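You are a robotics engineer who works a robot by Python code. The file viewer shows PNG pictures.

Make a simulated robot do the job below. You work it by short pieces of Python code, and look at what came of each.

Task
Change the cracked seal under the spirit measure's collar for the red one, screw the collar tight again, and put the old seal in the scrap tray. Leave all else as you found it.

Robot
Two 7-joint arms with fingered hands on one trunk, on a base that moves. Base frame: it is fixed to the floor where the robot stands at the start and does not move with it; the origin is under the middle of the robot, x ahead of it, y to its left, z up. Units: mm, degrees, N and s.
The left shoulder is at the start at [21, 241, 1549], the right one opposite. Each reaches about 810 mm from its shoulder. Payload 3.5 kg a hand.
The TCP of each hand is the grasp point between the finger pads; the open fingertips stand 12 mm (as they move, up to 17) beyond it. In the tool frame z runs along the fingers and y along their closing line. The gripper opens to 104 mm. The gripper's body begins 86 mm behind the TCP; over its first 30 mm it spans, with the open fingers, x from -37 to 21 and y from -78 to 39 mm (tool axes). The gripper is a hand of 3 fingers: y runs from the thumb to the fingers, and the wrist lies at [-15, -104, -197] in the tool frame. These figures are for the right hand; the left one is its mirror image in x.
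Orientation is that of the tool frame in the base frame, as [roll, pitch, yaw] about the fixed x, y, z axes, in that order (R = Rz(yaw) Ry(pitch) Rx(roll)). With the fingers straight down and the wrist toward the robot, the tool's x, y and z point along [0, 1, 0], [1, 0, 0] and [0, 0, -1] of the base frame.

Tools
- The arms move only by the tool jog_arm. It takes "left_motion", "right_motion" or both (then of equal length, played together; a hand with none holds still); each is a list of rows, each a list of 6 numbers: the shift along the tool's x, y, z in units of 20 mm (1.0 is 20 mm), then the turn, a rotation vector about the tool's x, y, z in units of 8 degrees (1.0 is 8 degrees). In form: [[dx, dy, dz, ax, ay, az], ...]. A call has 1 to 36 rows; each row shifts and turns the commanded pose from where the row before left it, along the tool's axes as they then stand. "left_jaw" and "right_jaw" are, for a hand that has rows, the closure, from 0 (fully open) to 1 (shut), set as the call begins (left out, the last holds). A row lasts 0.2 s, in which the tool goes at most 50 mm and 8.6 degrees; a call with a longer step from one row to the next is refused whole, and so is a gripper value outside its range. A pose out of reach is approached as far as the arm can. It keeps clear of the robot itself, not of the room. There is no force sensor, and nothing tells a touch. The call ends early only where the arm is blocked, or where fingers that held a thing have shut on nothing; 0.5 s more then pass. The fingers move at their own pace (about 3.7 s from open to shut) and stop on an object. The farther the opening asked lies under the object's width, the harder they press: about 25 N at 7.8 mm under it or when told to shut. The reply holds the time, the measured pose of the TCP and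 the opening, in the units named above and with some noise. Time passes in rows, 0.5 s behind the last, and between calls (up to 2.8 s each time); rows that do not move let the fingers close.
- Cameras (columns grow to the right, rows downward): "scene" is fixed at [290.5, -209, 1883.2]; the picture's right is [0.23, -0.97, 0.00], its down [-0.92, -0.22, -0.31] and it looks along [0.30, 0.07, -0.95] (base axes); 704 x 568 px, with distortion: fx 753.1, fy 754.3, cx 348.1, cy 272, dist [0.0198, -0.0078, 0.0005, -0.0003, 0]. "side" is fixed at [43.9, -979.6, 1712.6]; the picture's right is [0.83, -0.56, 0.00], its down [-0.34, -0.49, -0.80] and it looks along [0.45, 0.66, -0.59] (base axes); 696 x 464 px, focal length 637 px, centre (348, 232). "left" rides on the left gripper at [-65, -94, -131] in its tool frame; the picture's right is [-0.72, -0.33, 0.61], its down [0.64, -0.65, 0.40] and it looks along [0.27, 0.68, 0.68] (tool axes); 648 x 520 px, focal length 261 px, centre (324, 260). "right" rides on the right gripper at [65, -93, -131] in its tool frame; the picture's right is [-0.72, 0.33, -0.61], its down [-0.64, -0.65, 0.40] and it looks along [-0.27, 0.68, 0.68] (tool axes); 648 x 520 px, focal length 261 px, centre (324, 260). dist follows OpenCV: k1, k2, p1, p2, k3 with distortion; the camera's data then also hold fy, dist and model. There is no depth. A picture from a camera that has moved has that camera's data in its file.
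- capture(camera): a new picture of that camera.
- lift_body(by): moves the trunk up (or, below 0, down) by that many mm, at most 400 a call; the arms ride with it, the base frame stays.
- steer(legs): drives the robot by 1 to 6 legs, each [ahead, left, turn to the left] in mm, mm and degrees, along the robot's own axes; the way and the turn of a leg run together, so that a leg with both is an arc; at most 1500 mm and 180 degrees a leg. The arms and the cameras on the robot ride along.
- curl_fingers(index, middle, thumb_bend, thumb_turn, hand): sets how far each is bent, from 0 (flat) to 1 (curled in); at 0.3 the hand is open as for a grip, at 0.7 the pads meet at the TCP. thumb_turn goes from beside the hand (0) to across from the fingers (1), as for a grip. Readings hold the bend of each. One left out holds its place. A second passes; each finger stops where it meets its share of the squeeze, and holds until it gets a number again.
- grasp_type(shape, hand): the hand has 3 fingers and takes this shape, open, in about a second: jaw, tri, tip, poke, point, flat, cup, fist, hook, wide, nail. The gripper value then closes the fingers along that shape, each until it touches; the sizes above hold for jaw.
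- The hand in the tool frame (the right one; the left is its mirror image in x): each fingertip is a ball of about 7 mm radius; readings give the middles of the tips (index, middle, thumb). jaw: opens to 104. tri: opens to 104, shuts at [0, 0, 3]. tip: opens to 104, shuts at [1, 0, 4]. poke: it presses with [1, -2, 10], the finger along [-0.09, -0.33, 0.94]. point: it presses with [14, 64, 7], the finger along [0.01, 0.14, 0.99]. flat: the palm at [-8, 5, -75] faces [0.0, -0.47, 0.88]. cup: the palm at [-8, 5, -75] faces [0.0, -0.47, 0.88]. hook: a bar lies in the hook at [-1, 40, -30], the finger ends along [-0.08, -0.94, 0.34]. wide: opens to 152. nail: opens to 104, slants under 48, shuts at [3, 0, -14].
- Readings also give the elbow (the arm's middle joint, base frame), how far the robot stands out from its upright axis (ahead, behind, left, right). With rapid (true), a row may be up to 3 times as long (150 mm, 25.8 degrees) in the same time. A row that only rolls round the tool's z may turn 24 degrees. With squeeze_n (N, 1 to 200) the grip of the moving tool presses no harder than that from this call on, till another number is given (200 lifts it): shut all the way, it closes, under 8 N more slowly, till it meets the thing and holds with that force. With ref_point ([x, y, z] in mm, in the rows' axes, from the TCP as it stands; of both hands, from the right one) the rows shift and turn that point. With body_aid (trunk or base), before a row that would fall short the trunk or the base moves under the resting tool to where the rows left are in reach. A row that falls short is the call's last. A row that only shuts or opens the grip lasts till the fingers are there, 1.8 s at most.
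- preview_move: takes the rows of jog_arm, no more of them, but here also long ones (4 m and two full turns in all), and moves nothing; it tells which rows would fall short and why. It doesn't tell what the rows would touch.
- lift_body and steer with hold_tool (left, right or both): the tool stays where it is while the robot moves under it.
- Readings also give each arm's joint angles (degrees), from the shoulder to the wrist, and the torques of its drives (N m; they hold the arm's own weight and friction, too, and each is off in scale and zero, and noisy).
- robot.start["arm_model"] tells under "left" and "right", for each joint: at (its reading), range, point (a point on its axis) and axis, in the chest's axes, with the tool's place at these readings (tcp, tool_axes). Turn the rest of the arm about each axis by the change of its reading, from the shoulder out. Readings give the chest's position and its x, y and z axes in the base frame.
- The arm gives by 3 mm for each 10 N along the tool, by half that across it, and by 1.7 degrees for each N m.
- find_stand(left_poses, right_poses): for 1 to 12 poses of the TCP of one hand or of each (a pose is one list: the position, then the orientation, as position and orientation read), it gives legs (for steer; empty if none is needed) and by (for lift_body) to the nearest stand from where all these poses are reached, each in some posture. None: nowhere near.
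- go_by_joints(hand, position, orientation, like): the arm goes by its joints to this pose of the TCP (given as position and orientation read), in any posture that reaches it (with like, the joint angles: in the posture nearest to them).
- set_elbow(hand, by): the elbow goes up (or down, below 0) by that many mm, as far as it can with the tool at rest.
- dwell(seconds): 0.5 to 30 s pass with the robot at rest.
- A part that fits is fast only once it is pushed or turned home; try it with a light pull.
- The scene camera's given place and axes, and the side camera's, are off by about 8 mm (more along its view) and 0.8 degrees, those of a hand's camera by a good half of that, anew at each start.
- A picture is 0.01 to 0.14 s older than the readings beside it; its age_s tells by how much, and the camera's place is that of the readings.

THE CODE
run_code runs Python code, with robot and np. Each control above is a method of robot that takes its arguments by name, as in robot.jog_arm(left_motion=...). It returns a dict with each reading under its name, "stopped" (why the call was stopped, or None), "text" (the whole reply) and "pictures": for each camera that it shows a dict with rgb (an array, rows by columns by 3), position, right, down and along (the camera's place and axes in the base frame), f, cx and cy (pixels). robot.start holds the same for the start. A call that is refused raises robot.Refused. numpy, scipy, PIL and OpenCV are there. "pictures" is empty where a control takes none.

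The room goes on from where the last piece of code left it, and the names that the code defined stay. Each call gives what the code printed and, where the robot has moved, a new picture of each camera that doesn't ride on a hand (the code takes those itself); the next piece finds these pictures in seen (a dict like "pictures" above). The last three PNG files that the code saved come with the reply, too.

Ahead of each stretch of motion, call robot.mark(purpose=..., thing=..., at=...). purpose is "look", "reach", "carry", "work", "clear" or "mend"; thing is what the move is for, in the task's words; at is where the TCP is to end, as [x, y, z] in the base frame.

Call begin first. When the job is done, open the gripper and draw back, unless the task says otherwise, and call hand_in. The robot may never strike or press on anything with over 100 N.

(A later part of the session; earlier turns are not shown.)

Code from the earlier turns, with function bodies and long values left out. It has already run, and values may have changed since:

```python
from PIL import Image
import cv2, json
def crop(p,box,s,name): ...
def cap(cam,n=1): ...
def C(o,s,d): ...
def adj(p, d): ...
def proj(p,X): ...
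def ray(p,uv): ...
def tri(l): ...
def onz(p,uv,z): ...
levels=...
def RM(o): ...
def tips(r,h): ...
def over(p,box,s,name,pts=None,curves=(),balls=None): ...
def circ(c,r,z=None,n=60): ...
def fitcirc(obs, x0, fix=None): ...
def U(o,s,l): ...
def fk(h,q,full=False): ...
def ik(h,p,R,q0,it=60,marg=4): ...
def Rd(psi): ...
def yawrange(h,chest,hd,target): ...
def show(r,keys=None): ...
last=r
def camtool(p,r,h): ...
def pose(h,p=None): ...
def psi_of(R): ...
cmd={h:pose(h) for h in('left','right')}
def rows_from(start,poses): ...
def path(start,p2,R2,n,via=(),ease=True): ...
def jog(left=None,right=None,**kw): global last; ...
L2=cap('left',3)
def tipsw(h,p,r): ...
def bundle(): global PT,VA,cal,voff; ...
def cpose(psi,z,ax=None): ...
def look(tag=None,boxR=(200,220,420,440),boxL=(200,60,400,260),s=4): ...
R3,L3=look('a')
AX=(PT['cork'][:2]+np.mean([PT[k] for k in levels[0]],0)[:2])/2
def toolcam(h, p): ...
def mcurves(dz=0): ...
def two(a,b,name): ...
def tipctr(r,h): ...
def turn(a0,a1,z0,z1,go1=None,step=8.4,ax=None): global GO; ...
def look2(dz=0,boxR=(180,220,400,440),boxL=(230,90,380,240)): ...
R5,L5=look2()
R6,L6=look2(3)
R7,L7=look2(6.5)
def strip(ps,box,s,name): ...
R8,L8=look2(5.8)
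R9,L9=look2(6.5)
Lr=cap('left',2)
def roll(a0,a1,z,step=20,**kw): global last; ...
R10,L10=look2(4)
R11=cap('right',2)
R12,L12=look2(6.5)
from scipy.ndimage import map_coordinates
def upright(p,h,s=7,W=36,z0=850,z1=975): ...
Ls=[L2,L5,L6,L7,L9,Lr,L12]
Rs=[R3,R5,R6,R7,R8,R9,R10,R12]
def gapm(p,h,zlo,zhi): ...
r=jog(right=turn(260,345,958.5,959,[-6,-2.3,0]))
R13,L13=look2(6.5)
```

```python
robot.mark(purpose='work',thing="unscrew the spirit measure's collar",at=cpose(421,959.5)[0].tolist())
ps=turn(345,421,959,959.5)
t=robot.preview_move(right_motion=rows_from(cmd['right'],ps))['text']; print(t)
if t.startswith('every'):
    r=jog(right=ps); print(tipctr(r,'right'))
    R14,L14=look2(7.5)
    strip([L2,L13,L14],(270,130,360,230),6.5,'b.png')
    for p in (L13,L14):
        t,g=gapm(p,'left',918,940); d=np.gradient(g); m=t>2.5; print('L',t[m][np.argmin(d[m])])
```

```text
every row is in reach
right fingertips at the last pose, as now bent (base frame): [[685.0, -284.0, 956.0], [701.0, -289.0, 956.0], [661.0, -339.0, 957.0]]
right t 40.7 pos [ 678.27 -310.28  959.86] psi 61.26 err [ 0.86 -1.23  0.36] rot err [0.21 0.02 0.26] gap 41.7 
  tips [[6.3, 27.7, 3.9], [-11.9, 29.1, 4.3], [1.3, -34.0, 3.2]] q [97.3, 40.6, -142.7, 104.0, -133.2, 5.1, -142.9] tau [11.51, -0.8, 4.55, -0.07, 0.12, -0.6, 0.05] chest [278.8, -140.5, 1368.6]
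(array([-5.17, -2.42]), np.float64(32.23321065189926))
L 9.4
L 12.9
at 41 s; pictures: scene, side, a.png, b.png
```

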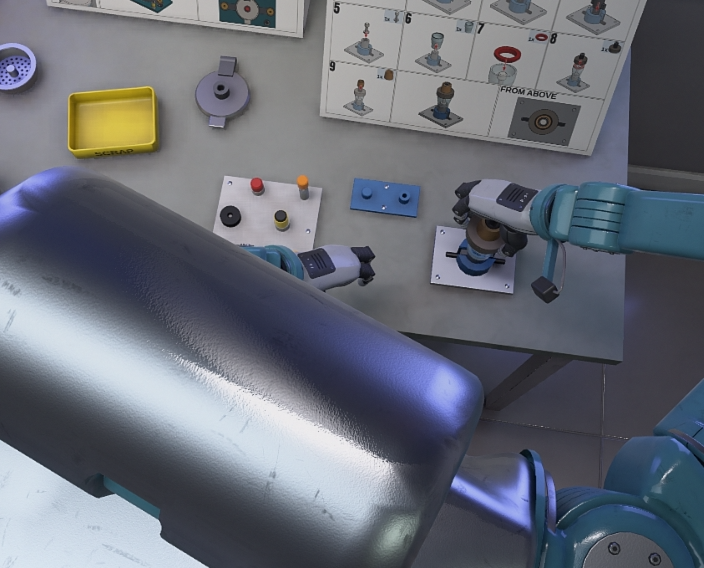

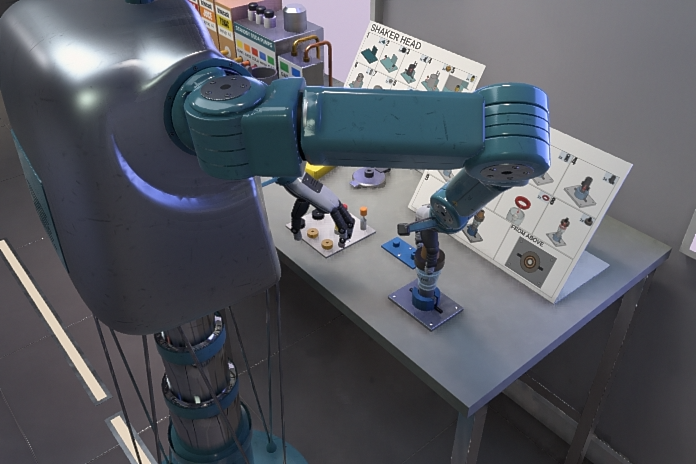

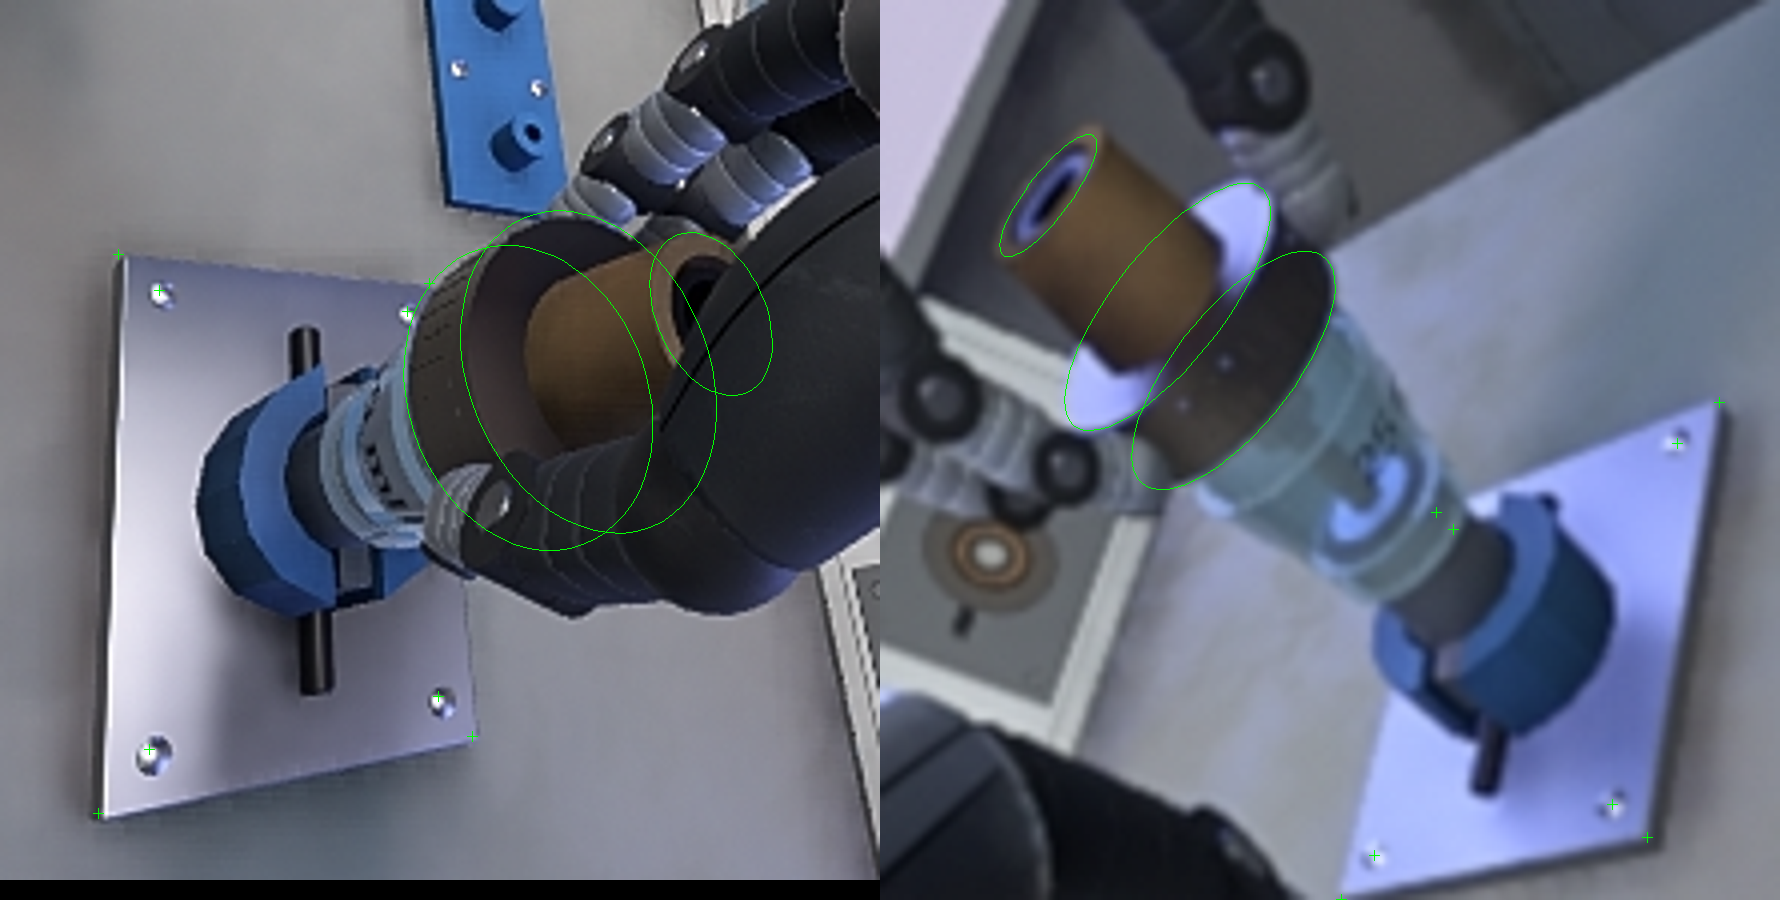

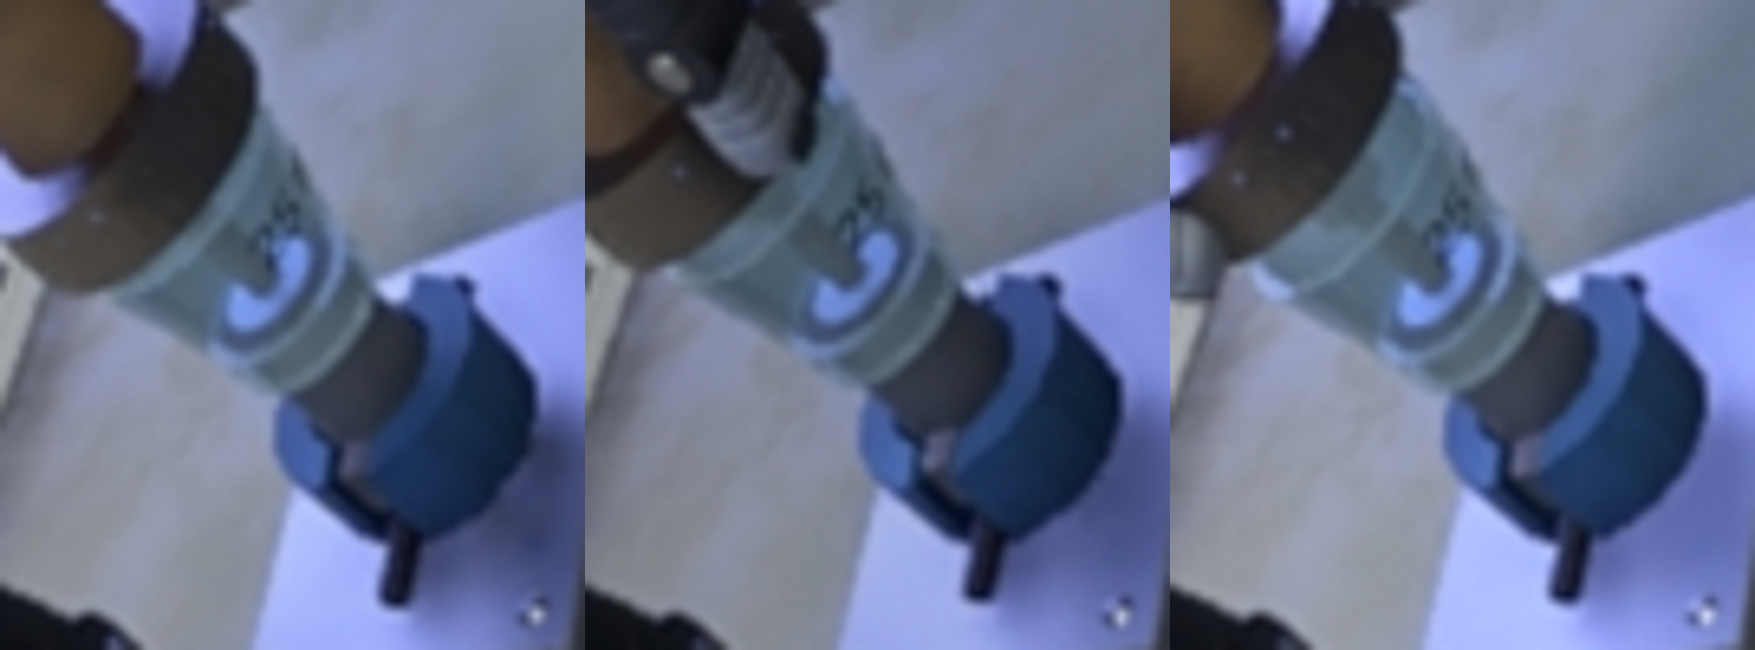

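```python
up=[cpose(421,z,AX+[-.3,.6]) for z in(962,967,974,983,992)]
side=path(up[-1],np.array([685,-450,1005.]),Rd(412),7,via=[[678,-330,1010]])
t=robot.preview_move(right_motion=rows_from(cmd['right'],up+side))['text']; print(t)
if t.startswith('every'):
    robot.mark(purpose='carry',thing="spirit measure's collar, lifted off and held aside",at=side[-1][0].tolist())
    r=jog(right=up)
    R15,L15=look2(40,boxL=(190,40,380,230))
```

```text
right hand would fall short: row 8, 9, 10, 11 (row 8: joint 3, 7 at its end (1 is at the shoulder); short by 19.0 mm and 1.0 degrees; another posture of the arm reaches the last pose; with body_aid the robot looks for a place from which the rows are in reach)
right fingertips at the last pose, as now bent (base frame): [[697.0, -426.0, 1001.0], [712.0, -435.0, 1001.0], [664.0, -476.0, 1002.0]]
at 41 s; pictures: scene, side
```

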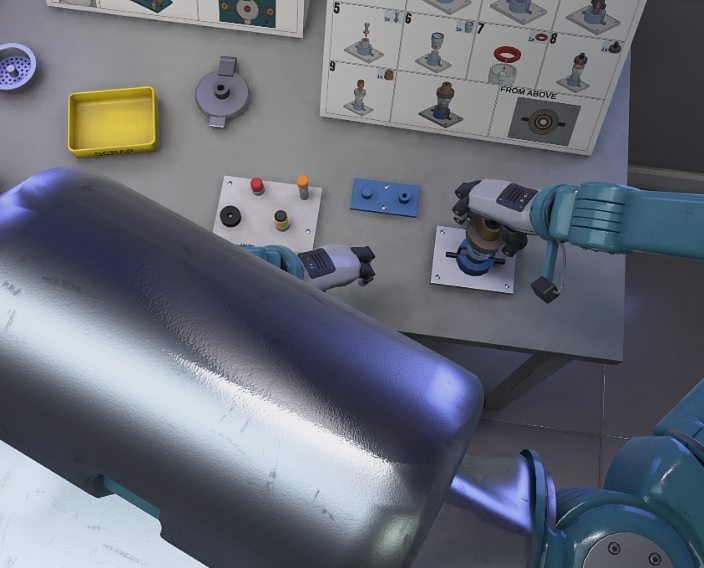

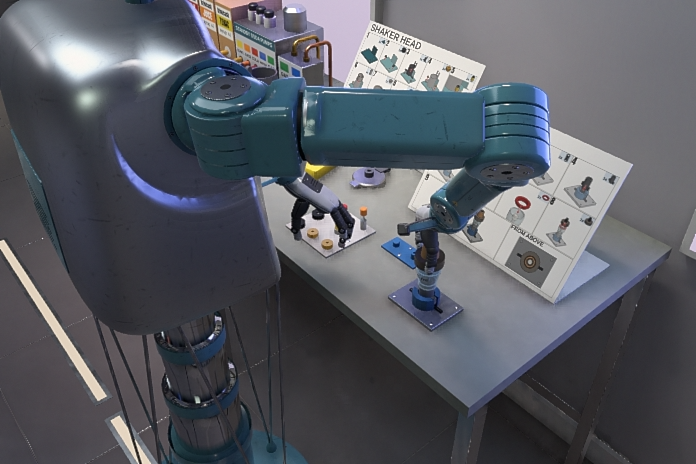

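```python
for pe,n in((395,6),(385,7),(375,7)):
    side=path(up[-1],np.array([690,-450,1000.]),Rd(pe),n,via=[[678,-325,1005]])
    print(pe,robot.preview_move(right_motion=rows_from(cmd['right'],up+side))['text'])
robot.mark(purpose='carry',thing="spirit measure's collar, lifted off and held aside",at=side[-1][0].tolist())
r=jog(right=up)
R15,L15=look2(40,boxL=(190,40,380,230))
```

```text
395 every row is in reach
right fingertips at the last pose, as now bent (base frame): [[709.0, -431.0, 996.0], [721.0, -444.0, 996.0], [662.0, -469.0, 997.0]]
385 every row is in reach
right fingertips at the last pose, as now bent (base frame): [[712.0, -434.0, 996.0], [721.0, -450.0, 996.0], [660.0, -464.0, 997.0]]
375 every row is in reach
right fingertips at the last pose, as now bent (base frame): [[715.0, -438.0, 996.0], [721.0, -455.0, 996.0], [658.0, -459.0, 997.0]]
right t 42.2 pos [ 677.54 -310.14  991.8 ] psi 61.16 err [ 0.43 -1.69 -0.2 ] rot err [0.04 0.02 0.16] gap 41.4 
  tips [[6.3, 27.7, 3.9], [-12.1, 29.0, 4.4], [-0.1, -33.1, 2.9]] q [105.3, 39.9, -147.2, 108.3, -130.2, 4.8, -141.7] tau [11.45, -1.5, 4.54, -0.02, 0.11, -0.59, 0.04] chest [278.9, -140.6, 1368.6]
at 42 s; pictures: scene, side
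```

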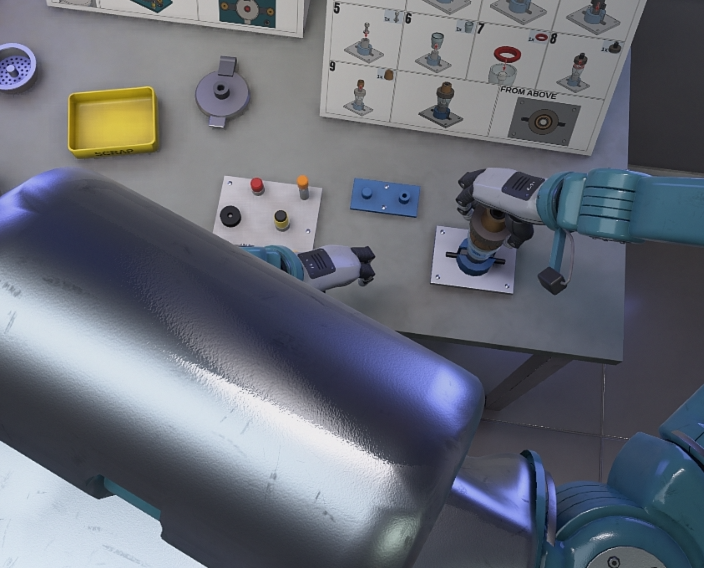

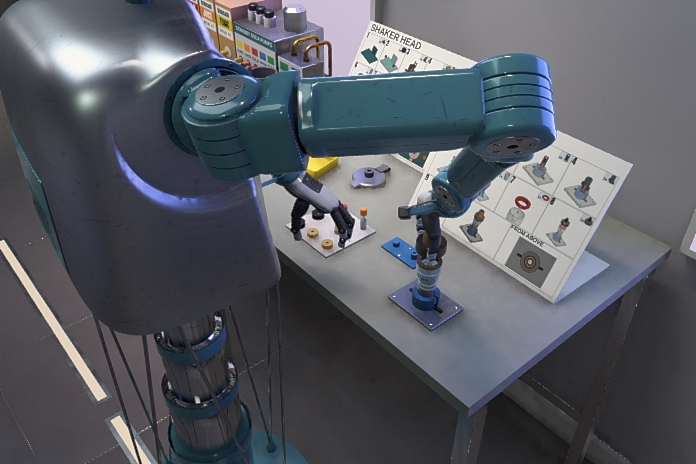

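View /workdir/runs/start0/a.png

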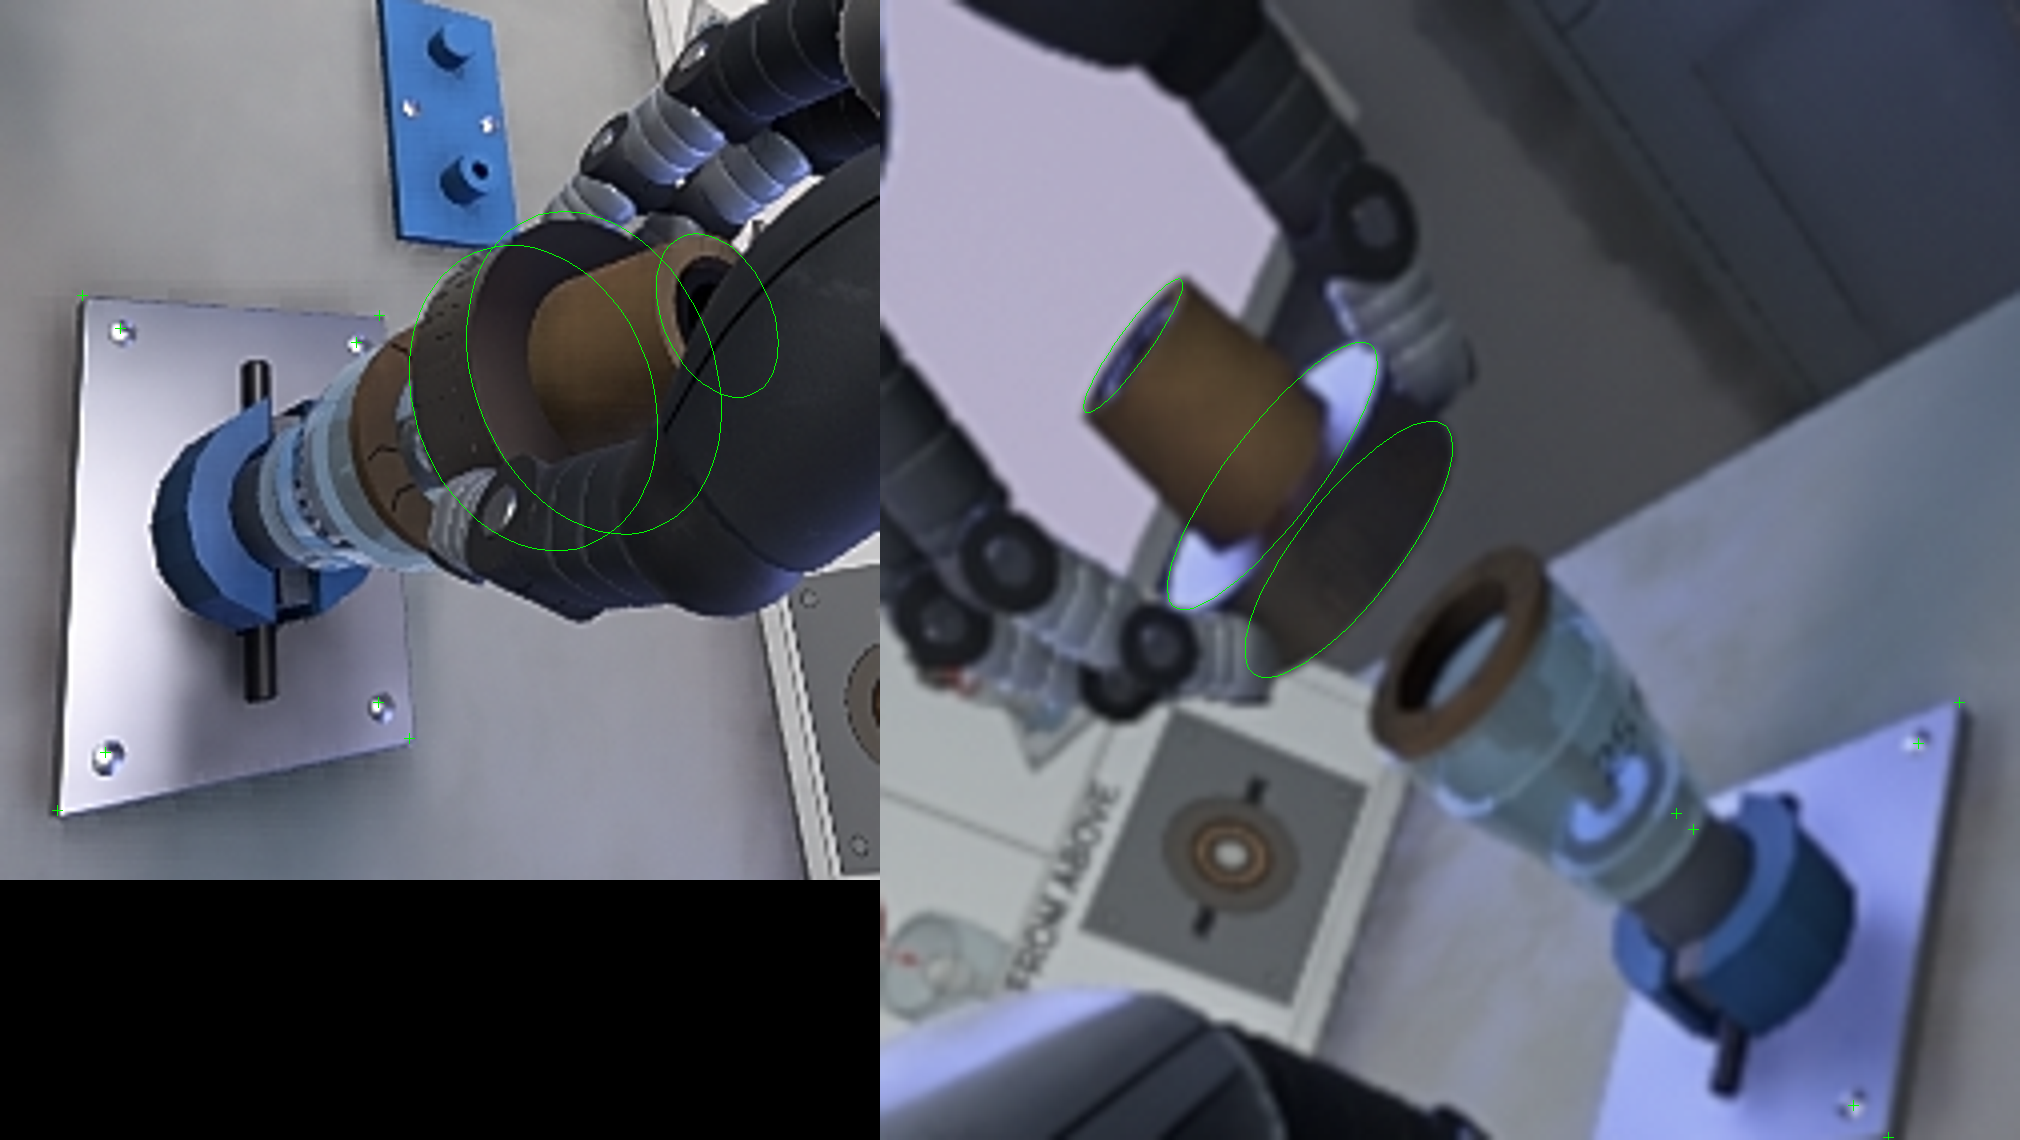

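```python
side=path(cmd['right'],np.array([690,-455,995.]),Rd(392),6,via=[[678,-330,997]])
t=robot.preview_move(right_motion=rows_from(cmd['right'],side))['text']; print(t)
if t.startswith('every'):
    robot.mark(purpose='carry',thing="spirit measure's collar, held aside",at=side[-1][0].tolist())
    r=jog(right=side)
    R16=cap('right',4); L16=cap('left',4); S16=cap('scene',4); D16=cap('side',4)
    Image.fromarray(np.hstack([upright(p,h,6.5,z0=870,z1=1000) for p,h in((L16,'left'),(R16,'right'),(D16,'side'),(R15,'right'))])).save('a.png')
    crop(S16,(450,200,520,280),12,'b.png')
```

```text
every row is in reach
right fingertips at the last pose, as now bent (base frame): [[710.0, -437.0, 991.0], [720.0, -450.0, 991.0], [662.0, -474.0, 992.0]]
right t 43.9 pos [ 688.68 -457.42  994.48] psi 32.29 err [-1.32 -2.42 -0.52] rot err [ 0.11 -0.04  0.29] gap 41.4 
  tips [[6.3, 27.7, 3.9], [-12.1, 29.0, 4.4], [-0.1, -33.1, 2.9]] q [100.2, 69.0, -136.0, 109.3, -123.1, 17.6, -150.4] tau [8.45, -1.22, 5.81, 0.62, -0.09, -0.48, 0.06] chest [279.1, -141.5, 1367.7]
at 44 s; pictures: scene, side, a.png, b.png
```

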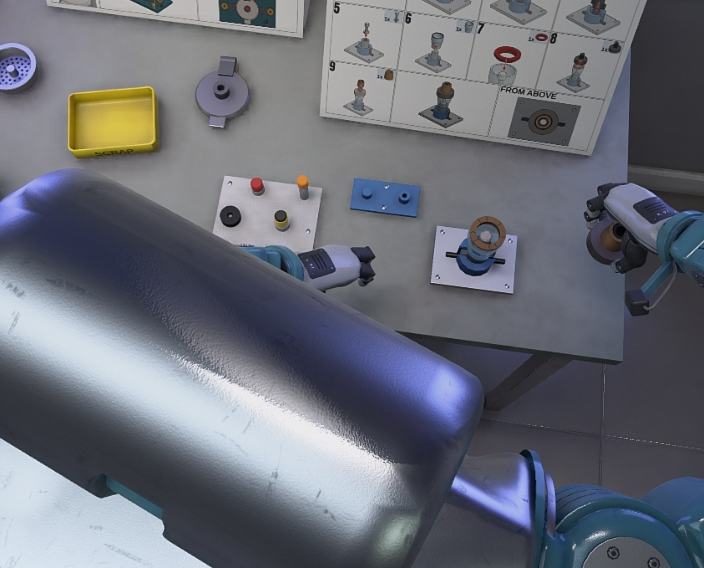

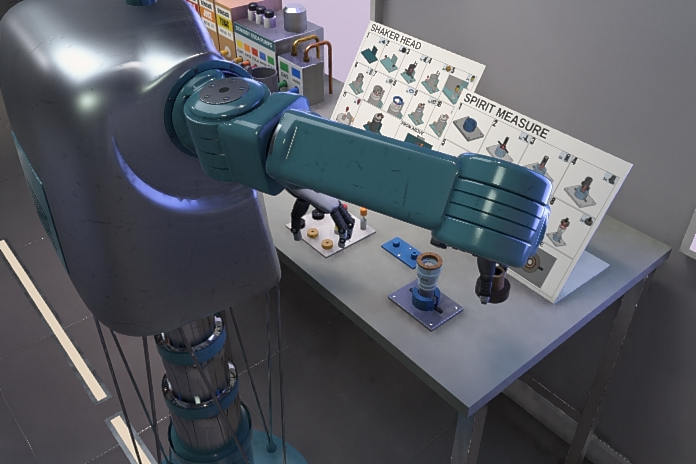

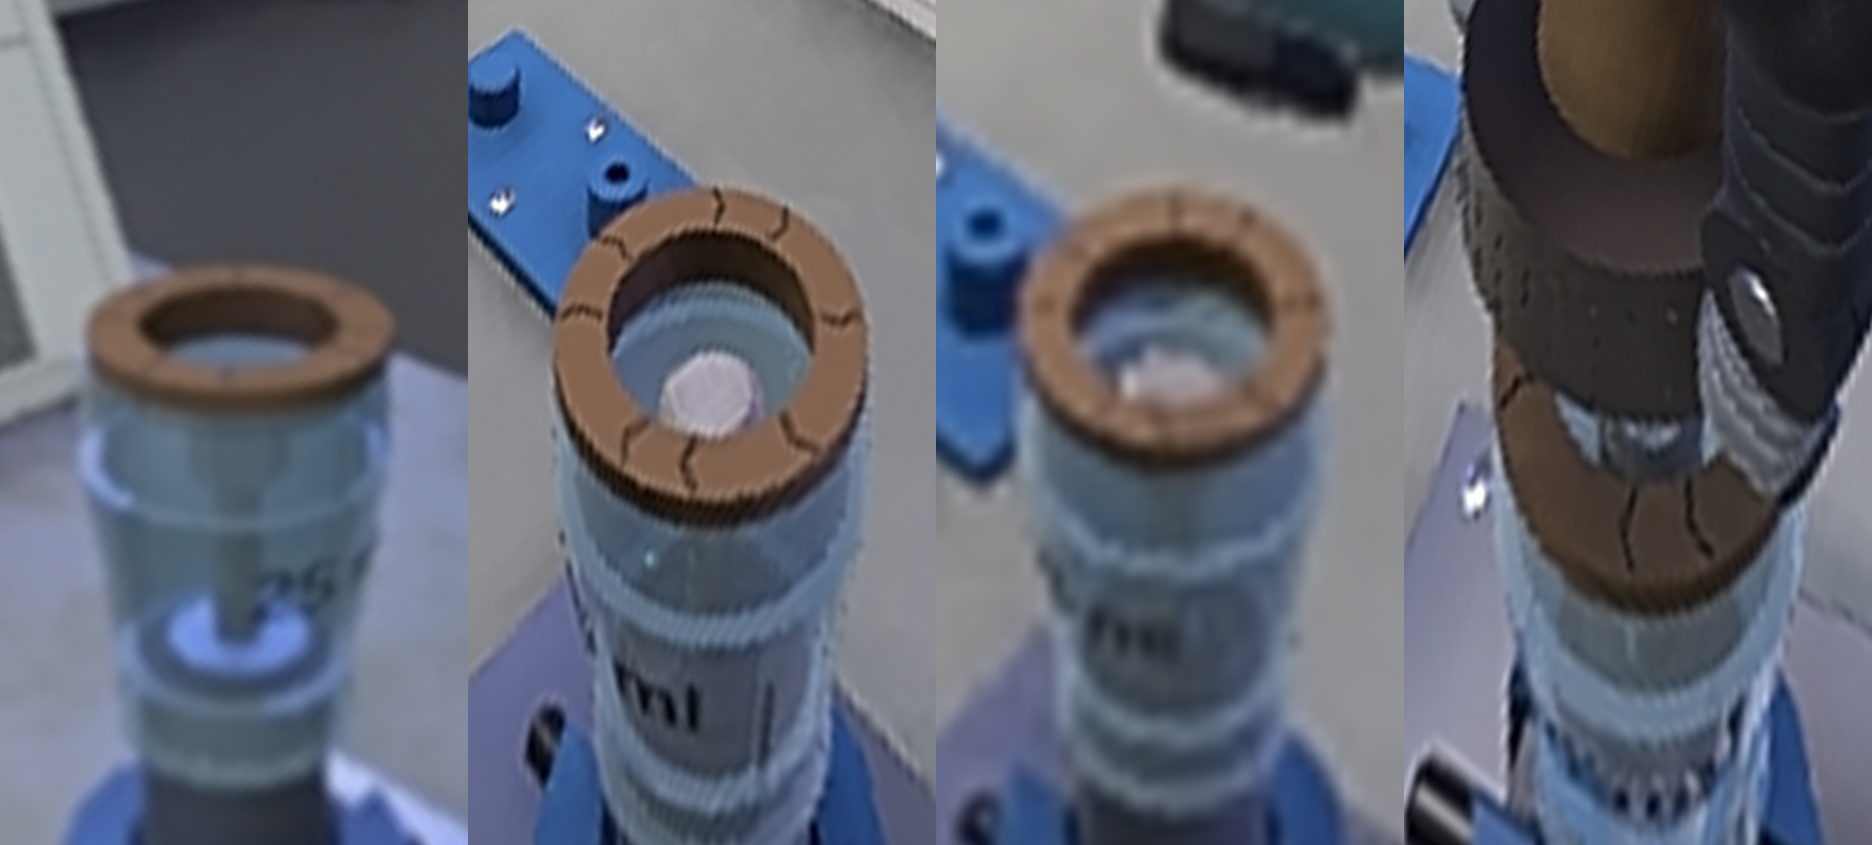

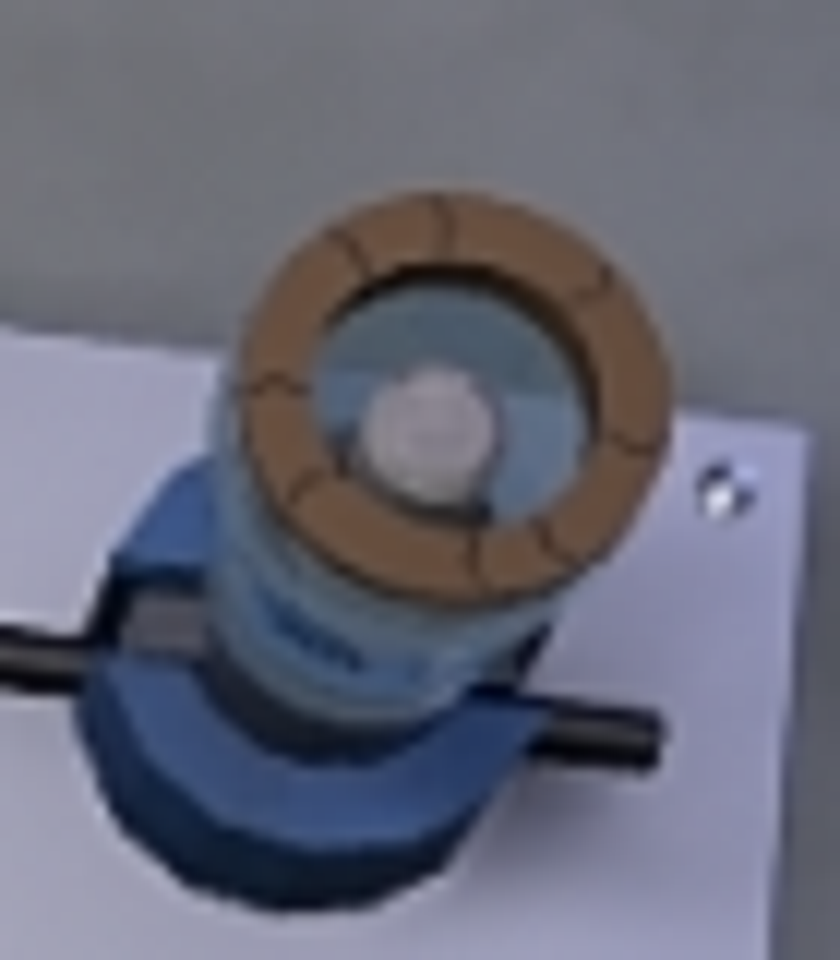

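```python
def upts(p,h,l,s=6.5,W=36,z1=1000,off=0):
    q=adj(p,cal[h]); d=np.r_[AX-q['position'][:2],0]; d/=np.linalg.norm(d); u=np.array([d[1],-d[0],0])
    return q,[proj(q,np.r_[AX,0]+((a-off)/s-W)*u+np.array([0,0,z1-b/s]))[0] for a,b in l]
def edgefit(ps,x0,score,sign,arc=None,fix=None,w=3,it=3):
    x=np.array(x0,float)
    for _ in range(it):
        obs=[]
        for q in ps:
            sc=score(q['rgb'].astype(float)); X=circ(x[:3],x[3],n=73); uv=proj(q,X); c=uv.mean(0); l=[]
            d=x[:2]-q['position'][:2]; d/=np.linalg.norm(d)
            for i in range(72):
                far=(X[i,:2]-x[:2])@d/x[3]
                if arc and not arc(far,uv[i]): continue
                t=uv[i+1]-uv[i-1 if i else 71]; n=np.array([t[1],-t[0]]); n/=np.linalg.norm(n); n*=np.sign(n@(uv[i]-c))
                s=np.linspace(-w,w,61); pr=map_coordinates(sc,(uv[i]-0.5+s[:,None]*n)[:,::-1].T,order=3); g=np.gradient(pr)*sign; k=np.argmax(g)
                if 2<k<58 and g[k]>0.3: l.append(uv[i]+s[k]*n)
            obs.append((q,l))
        x,e=fitcirc(obs,x,fix)
    return x,round(e,2),[len(o[1]) for o in obs]
qs=[adj(L16,cal['left']),adj(R16,cal['right']),adj(D16,cal['side']),adj(S16,cal['scene'])]
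print('top outer',fitcirc([upts(L16,'left',[(85,328),(240,263),(398,325),(240,392),(130,283),(350,281),(130,372),(350,370)]),upts(R16,'right',[(556,345),(712,186),(866,340),(712,498),(600,235),(820,228),(600,453),(825,448)],off=468),(qs[3],U((450,200),12,[(242,380),(450,190),(675,405),(465,598)]))],[682,-314,951,23.5]))
print('top inner',fitcirc([upts(L16,'left',[(140,326),(240,283),(338,325),(240,367)]),upts(R16,'right',[(608,335),(712,232),(816,335),(712,438)],off=468),(qs[3],U((450,200),12,[(310,385),(455,262),(602,405),(460,528)]))],[682,-314,951,15.5]))
print('auto',edgefit(qs,[682,-314,951,23.5],lambda a:a[...,0]-a[...,2],-1,arc=lambda f,uv:f>-0.1))
pp=[PT[k] for k in levels[0]+levels[1]+levels[2]+['pegA','pegB','bsN']]
two(over(qs[0],(260,110,380,240),7,None,pp),over(qs[1],(140,120,290,290),6,None,pp),'a.png')
```

```text
top outer (array([ 682.34, -314.99,  950.3 ,   23.86]), np.float64(0.43177285550547023))
top inner (array([ 682.3 , -315.09,  949.97,   15.79]), np.float64(0.35766457468084734))
auto (array([ 682.11, -314.65,  950.29,   23.77]), np.float64(0.46), [39, 39, 38, 39])
at 44 s; pictures: a.png
```

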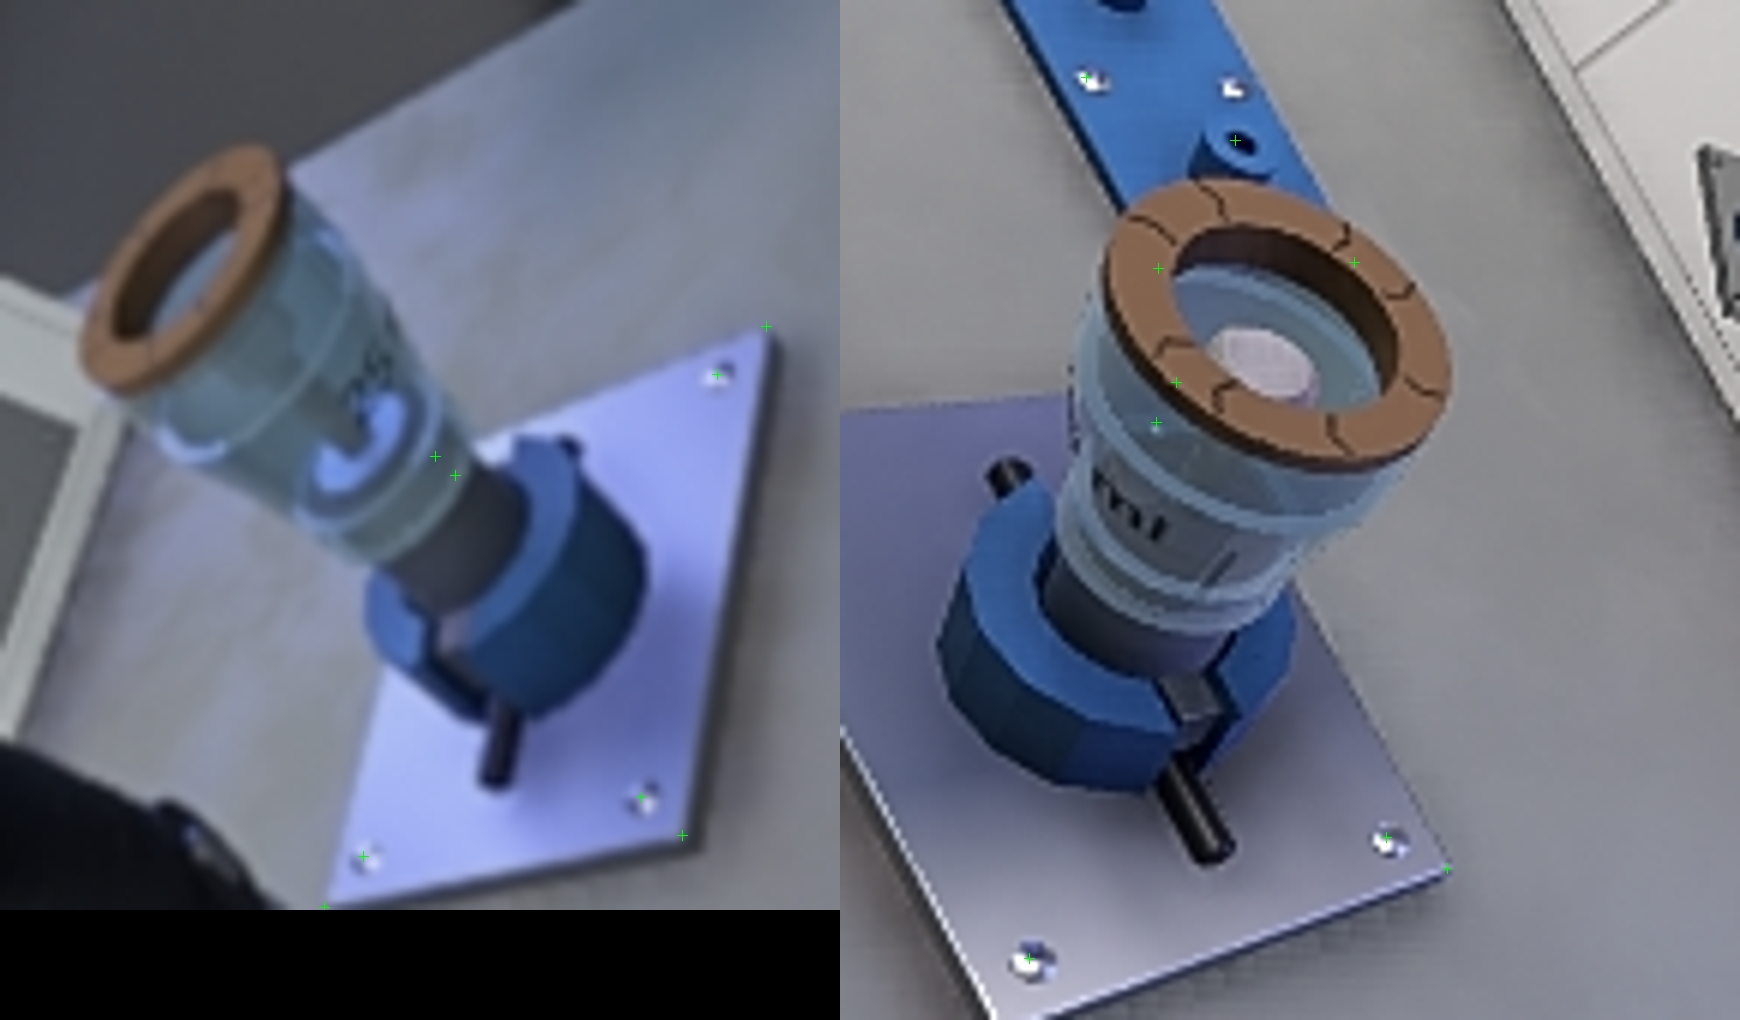

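```python
GL=np.array([2.8,-0.8,0]); SA=np.array([682.1,-314.5])
def lpose(psi,xy,z,g=None):
    R=Rd(psi); return (np.r_[xy,z]-R@(GL if g is None else g),R)
pl=path(cmd['left'],*lpose(-48,SA,966),10,via=[[590,-185,1000],[680,-312,1005]])
print(np.array([p for p,_ in pl]))
t=robot.preview_move(left_motion=rows_from(cmd['left'],pl+[lpose(-48,SA,953)]))['text']; print(t)
if t.startswith('every'):
    robot.mark(purpose='reach',thing='cracked seal',at=lpose(-48,SA,955)[0].tolist())
    r=jog(left=pl,left_jaw=0.39)
    R17=cap('right',3); L17=cap('left',3); r17=r; TL=tipsw('left',L17,r); print(TL)
    cs=[circ(SA,23.8,950.5)]
    two(over(adj(L17,cal['left']),(250,220,450,420),4.5,None,pp,cs,balls=TL),over(adj(R17,cal['right']),(130,90,290,250),6,None,pp,cs,balls=TL),'a.png')
```

```text
[[ 558.89 -141.43  950.01]
 [ 569.65 -156.55  961.94]
 [ 585.19 -178.43  973.97]
 [ 601.45 -201.42  982.52]
 [ 618.09 -225.03  988.16]
 [ 634.9  -249.01  991.  ]
 [ 651.7  -273.17  990.68]
 [ 668.04 -297.06  985.66]
 [ 678.5  -313.07  975.12]
 [ 680.55 -316.97  966.  ]]
every row is in reach
left fingertips at the last pose, as now bent (base frame): [[706.0, -353.0, 949.0], [718.0, -341.0, 949.0], [652.0, -284.0, 950.0]]
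left t 46.3 pos [ 681.42 -316.07  966.41] psi -47.77 err [0.87 0.9  0.41] rot err [-0.16 -0.12  0.23] gap 63.3 
  tips [[-5.8, 39.0, 3.6], [11.4, 38.7, 4.1], [0.3, -39.6, 3.1]] q [52.9, -7.4, -80.8, 70.8, 29.8, -56.9, 33.0] tau [11.12, -4.72, 4.68, 4.46, -0.27, 0.57, 0.06] chest [278.1, -141.5, 1370.2]
[[ 703.35 -348.86  962.95]
 [ 715.88 -337.08  962.44]
 [ 655.03 -286.56  963.17]]
at 46 s; pictures: scene, side, a.png
```

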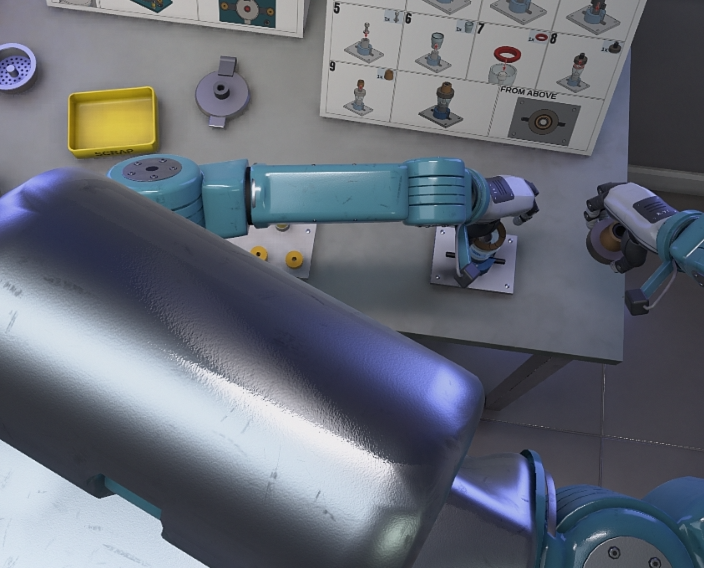

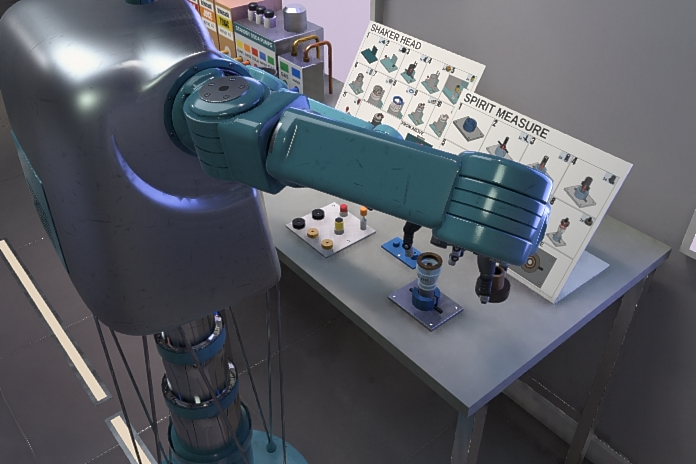

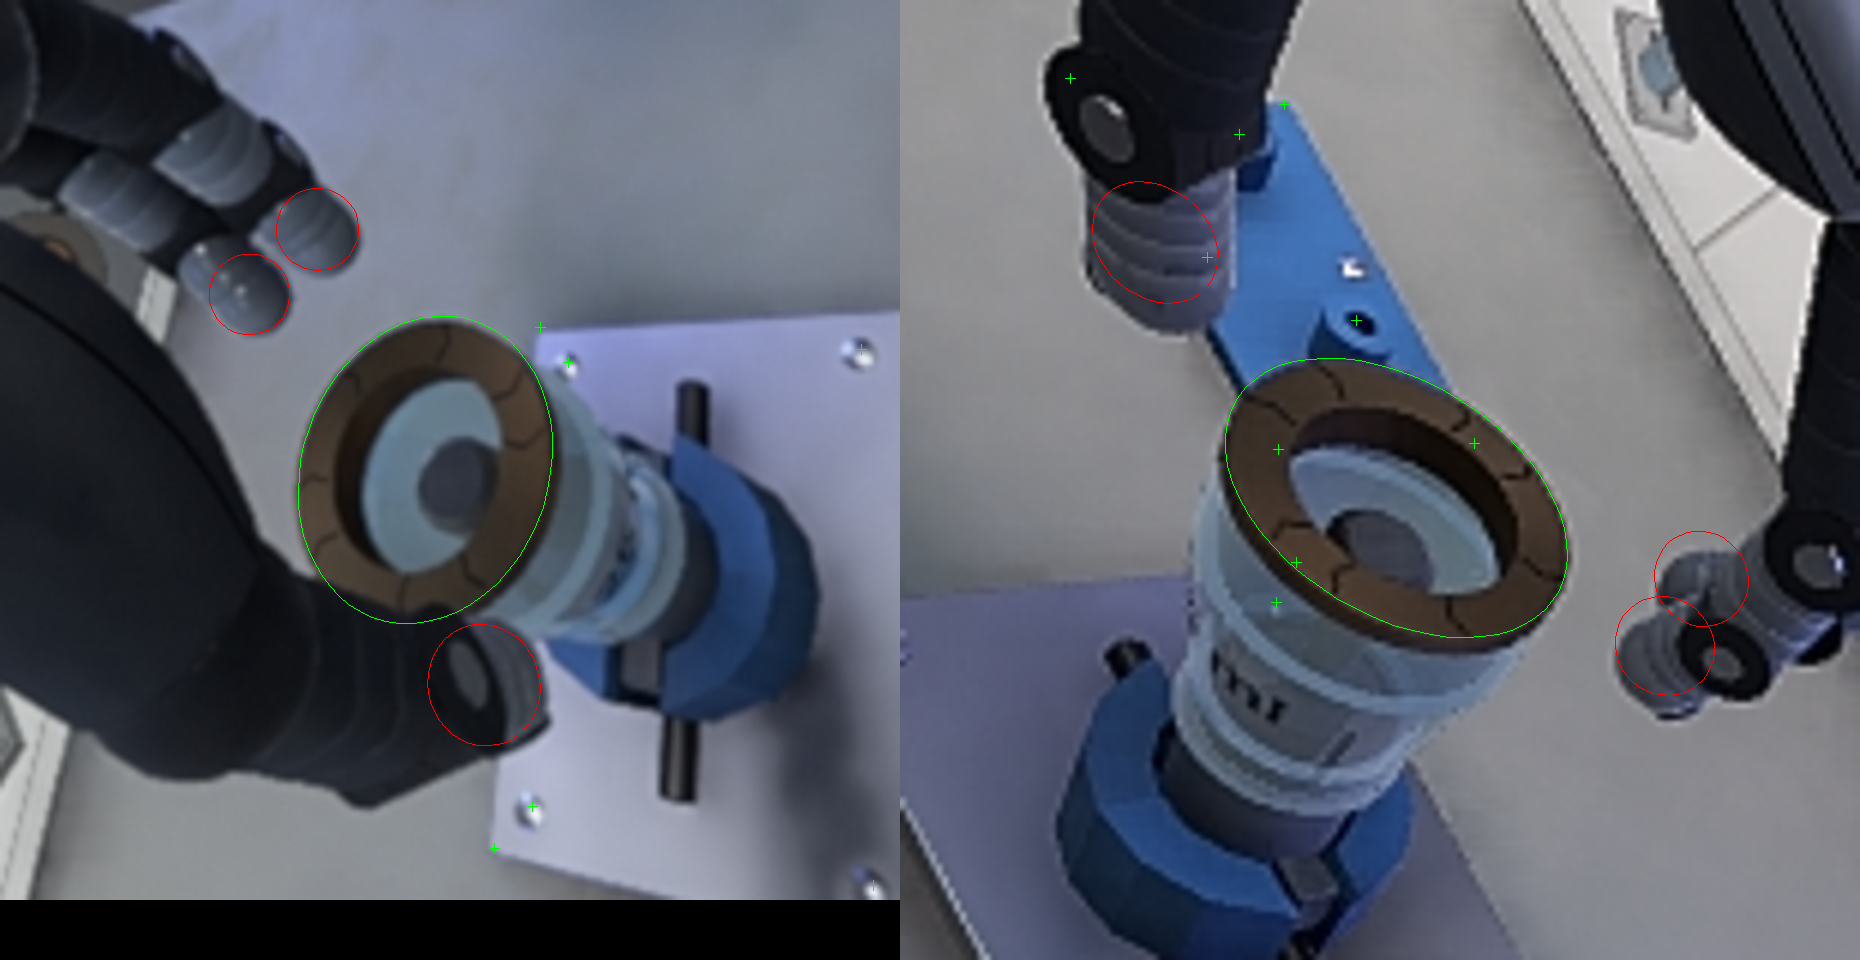

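```python
LO=np.array([-1.0,0.1])
r=jog(left=[lpose(-48,SA+LO,959),lpose(-48,SA+LO,956)])
r=jog(left=[cmd['left']],left_jaw=1.0,squeeze_n=8)
def lookL(cs=None,boxR=(130,90,290,250)):
    a=cap('right',3); b=cap('left',3); TL=tipsw('left',b,last); print(TL,tipctr(last,'left'))
    cs=cs if cs is not None else [circ(SA,23.8,950.5)]
    two(over(adj(b,cal['left']),(250,220,450,420),4.5,None,None,cs,balls=TL),over(adj(a,cal['right']),boxR,6,None,None,cs,balls=TL),'a.png'); return a,b
R18,L18=lookL()
```

```text
left t 47.0 pos [ 680.62 -316.41  956.13] psi -47.82 err [1.07 0.46 0.13] rot err [-0.17 -0.18  0.18] gap 63.3 
  tips [[-5.8, 39.0, 3.6], [11.4, 38.7, 4.1], [0.3, -39.6, 3.1]] q [54.6, -7.1, -84.9, 69.9, 30.9, -54.2, 36.2] tau [11.74, -4.73, 4.48, 3.54, -0.13, 0.56, 0.07] chest [278.1, -141.7, 1370.1]
left t 48.7 pos [ 680.28 -316.49  956.22] psi -47.85 err [0.72 0.38 0.22] rot err [-0.18 -0.12  0.15] gap 40.3 
  tips [[-5.3, 26.3, 4.1], [10.7, 27.1, 3.9], [-1.3, -29.0, 3.0]] q [54.6, -7.1, -84.9, 69.9, 31.0, -54.2, 36.1] tau [11.5, -4.72, 4.66, 3.77, -0.16, 0.42, 0.04] chest [278.0, -141.7, 1370.1]
[[ 694.   -339.56  952.22]
 [ 706.4  -329.41  952.41]
 [ 659.86 -295.87  953.11]] (array([ 4.08, -0.82]), np.float64(28.691635037627186))
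at 49 s; pictures: scene, side, a.png
```

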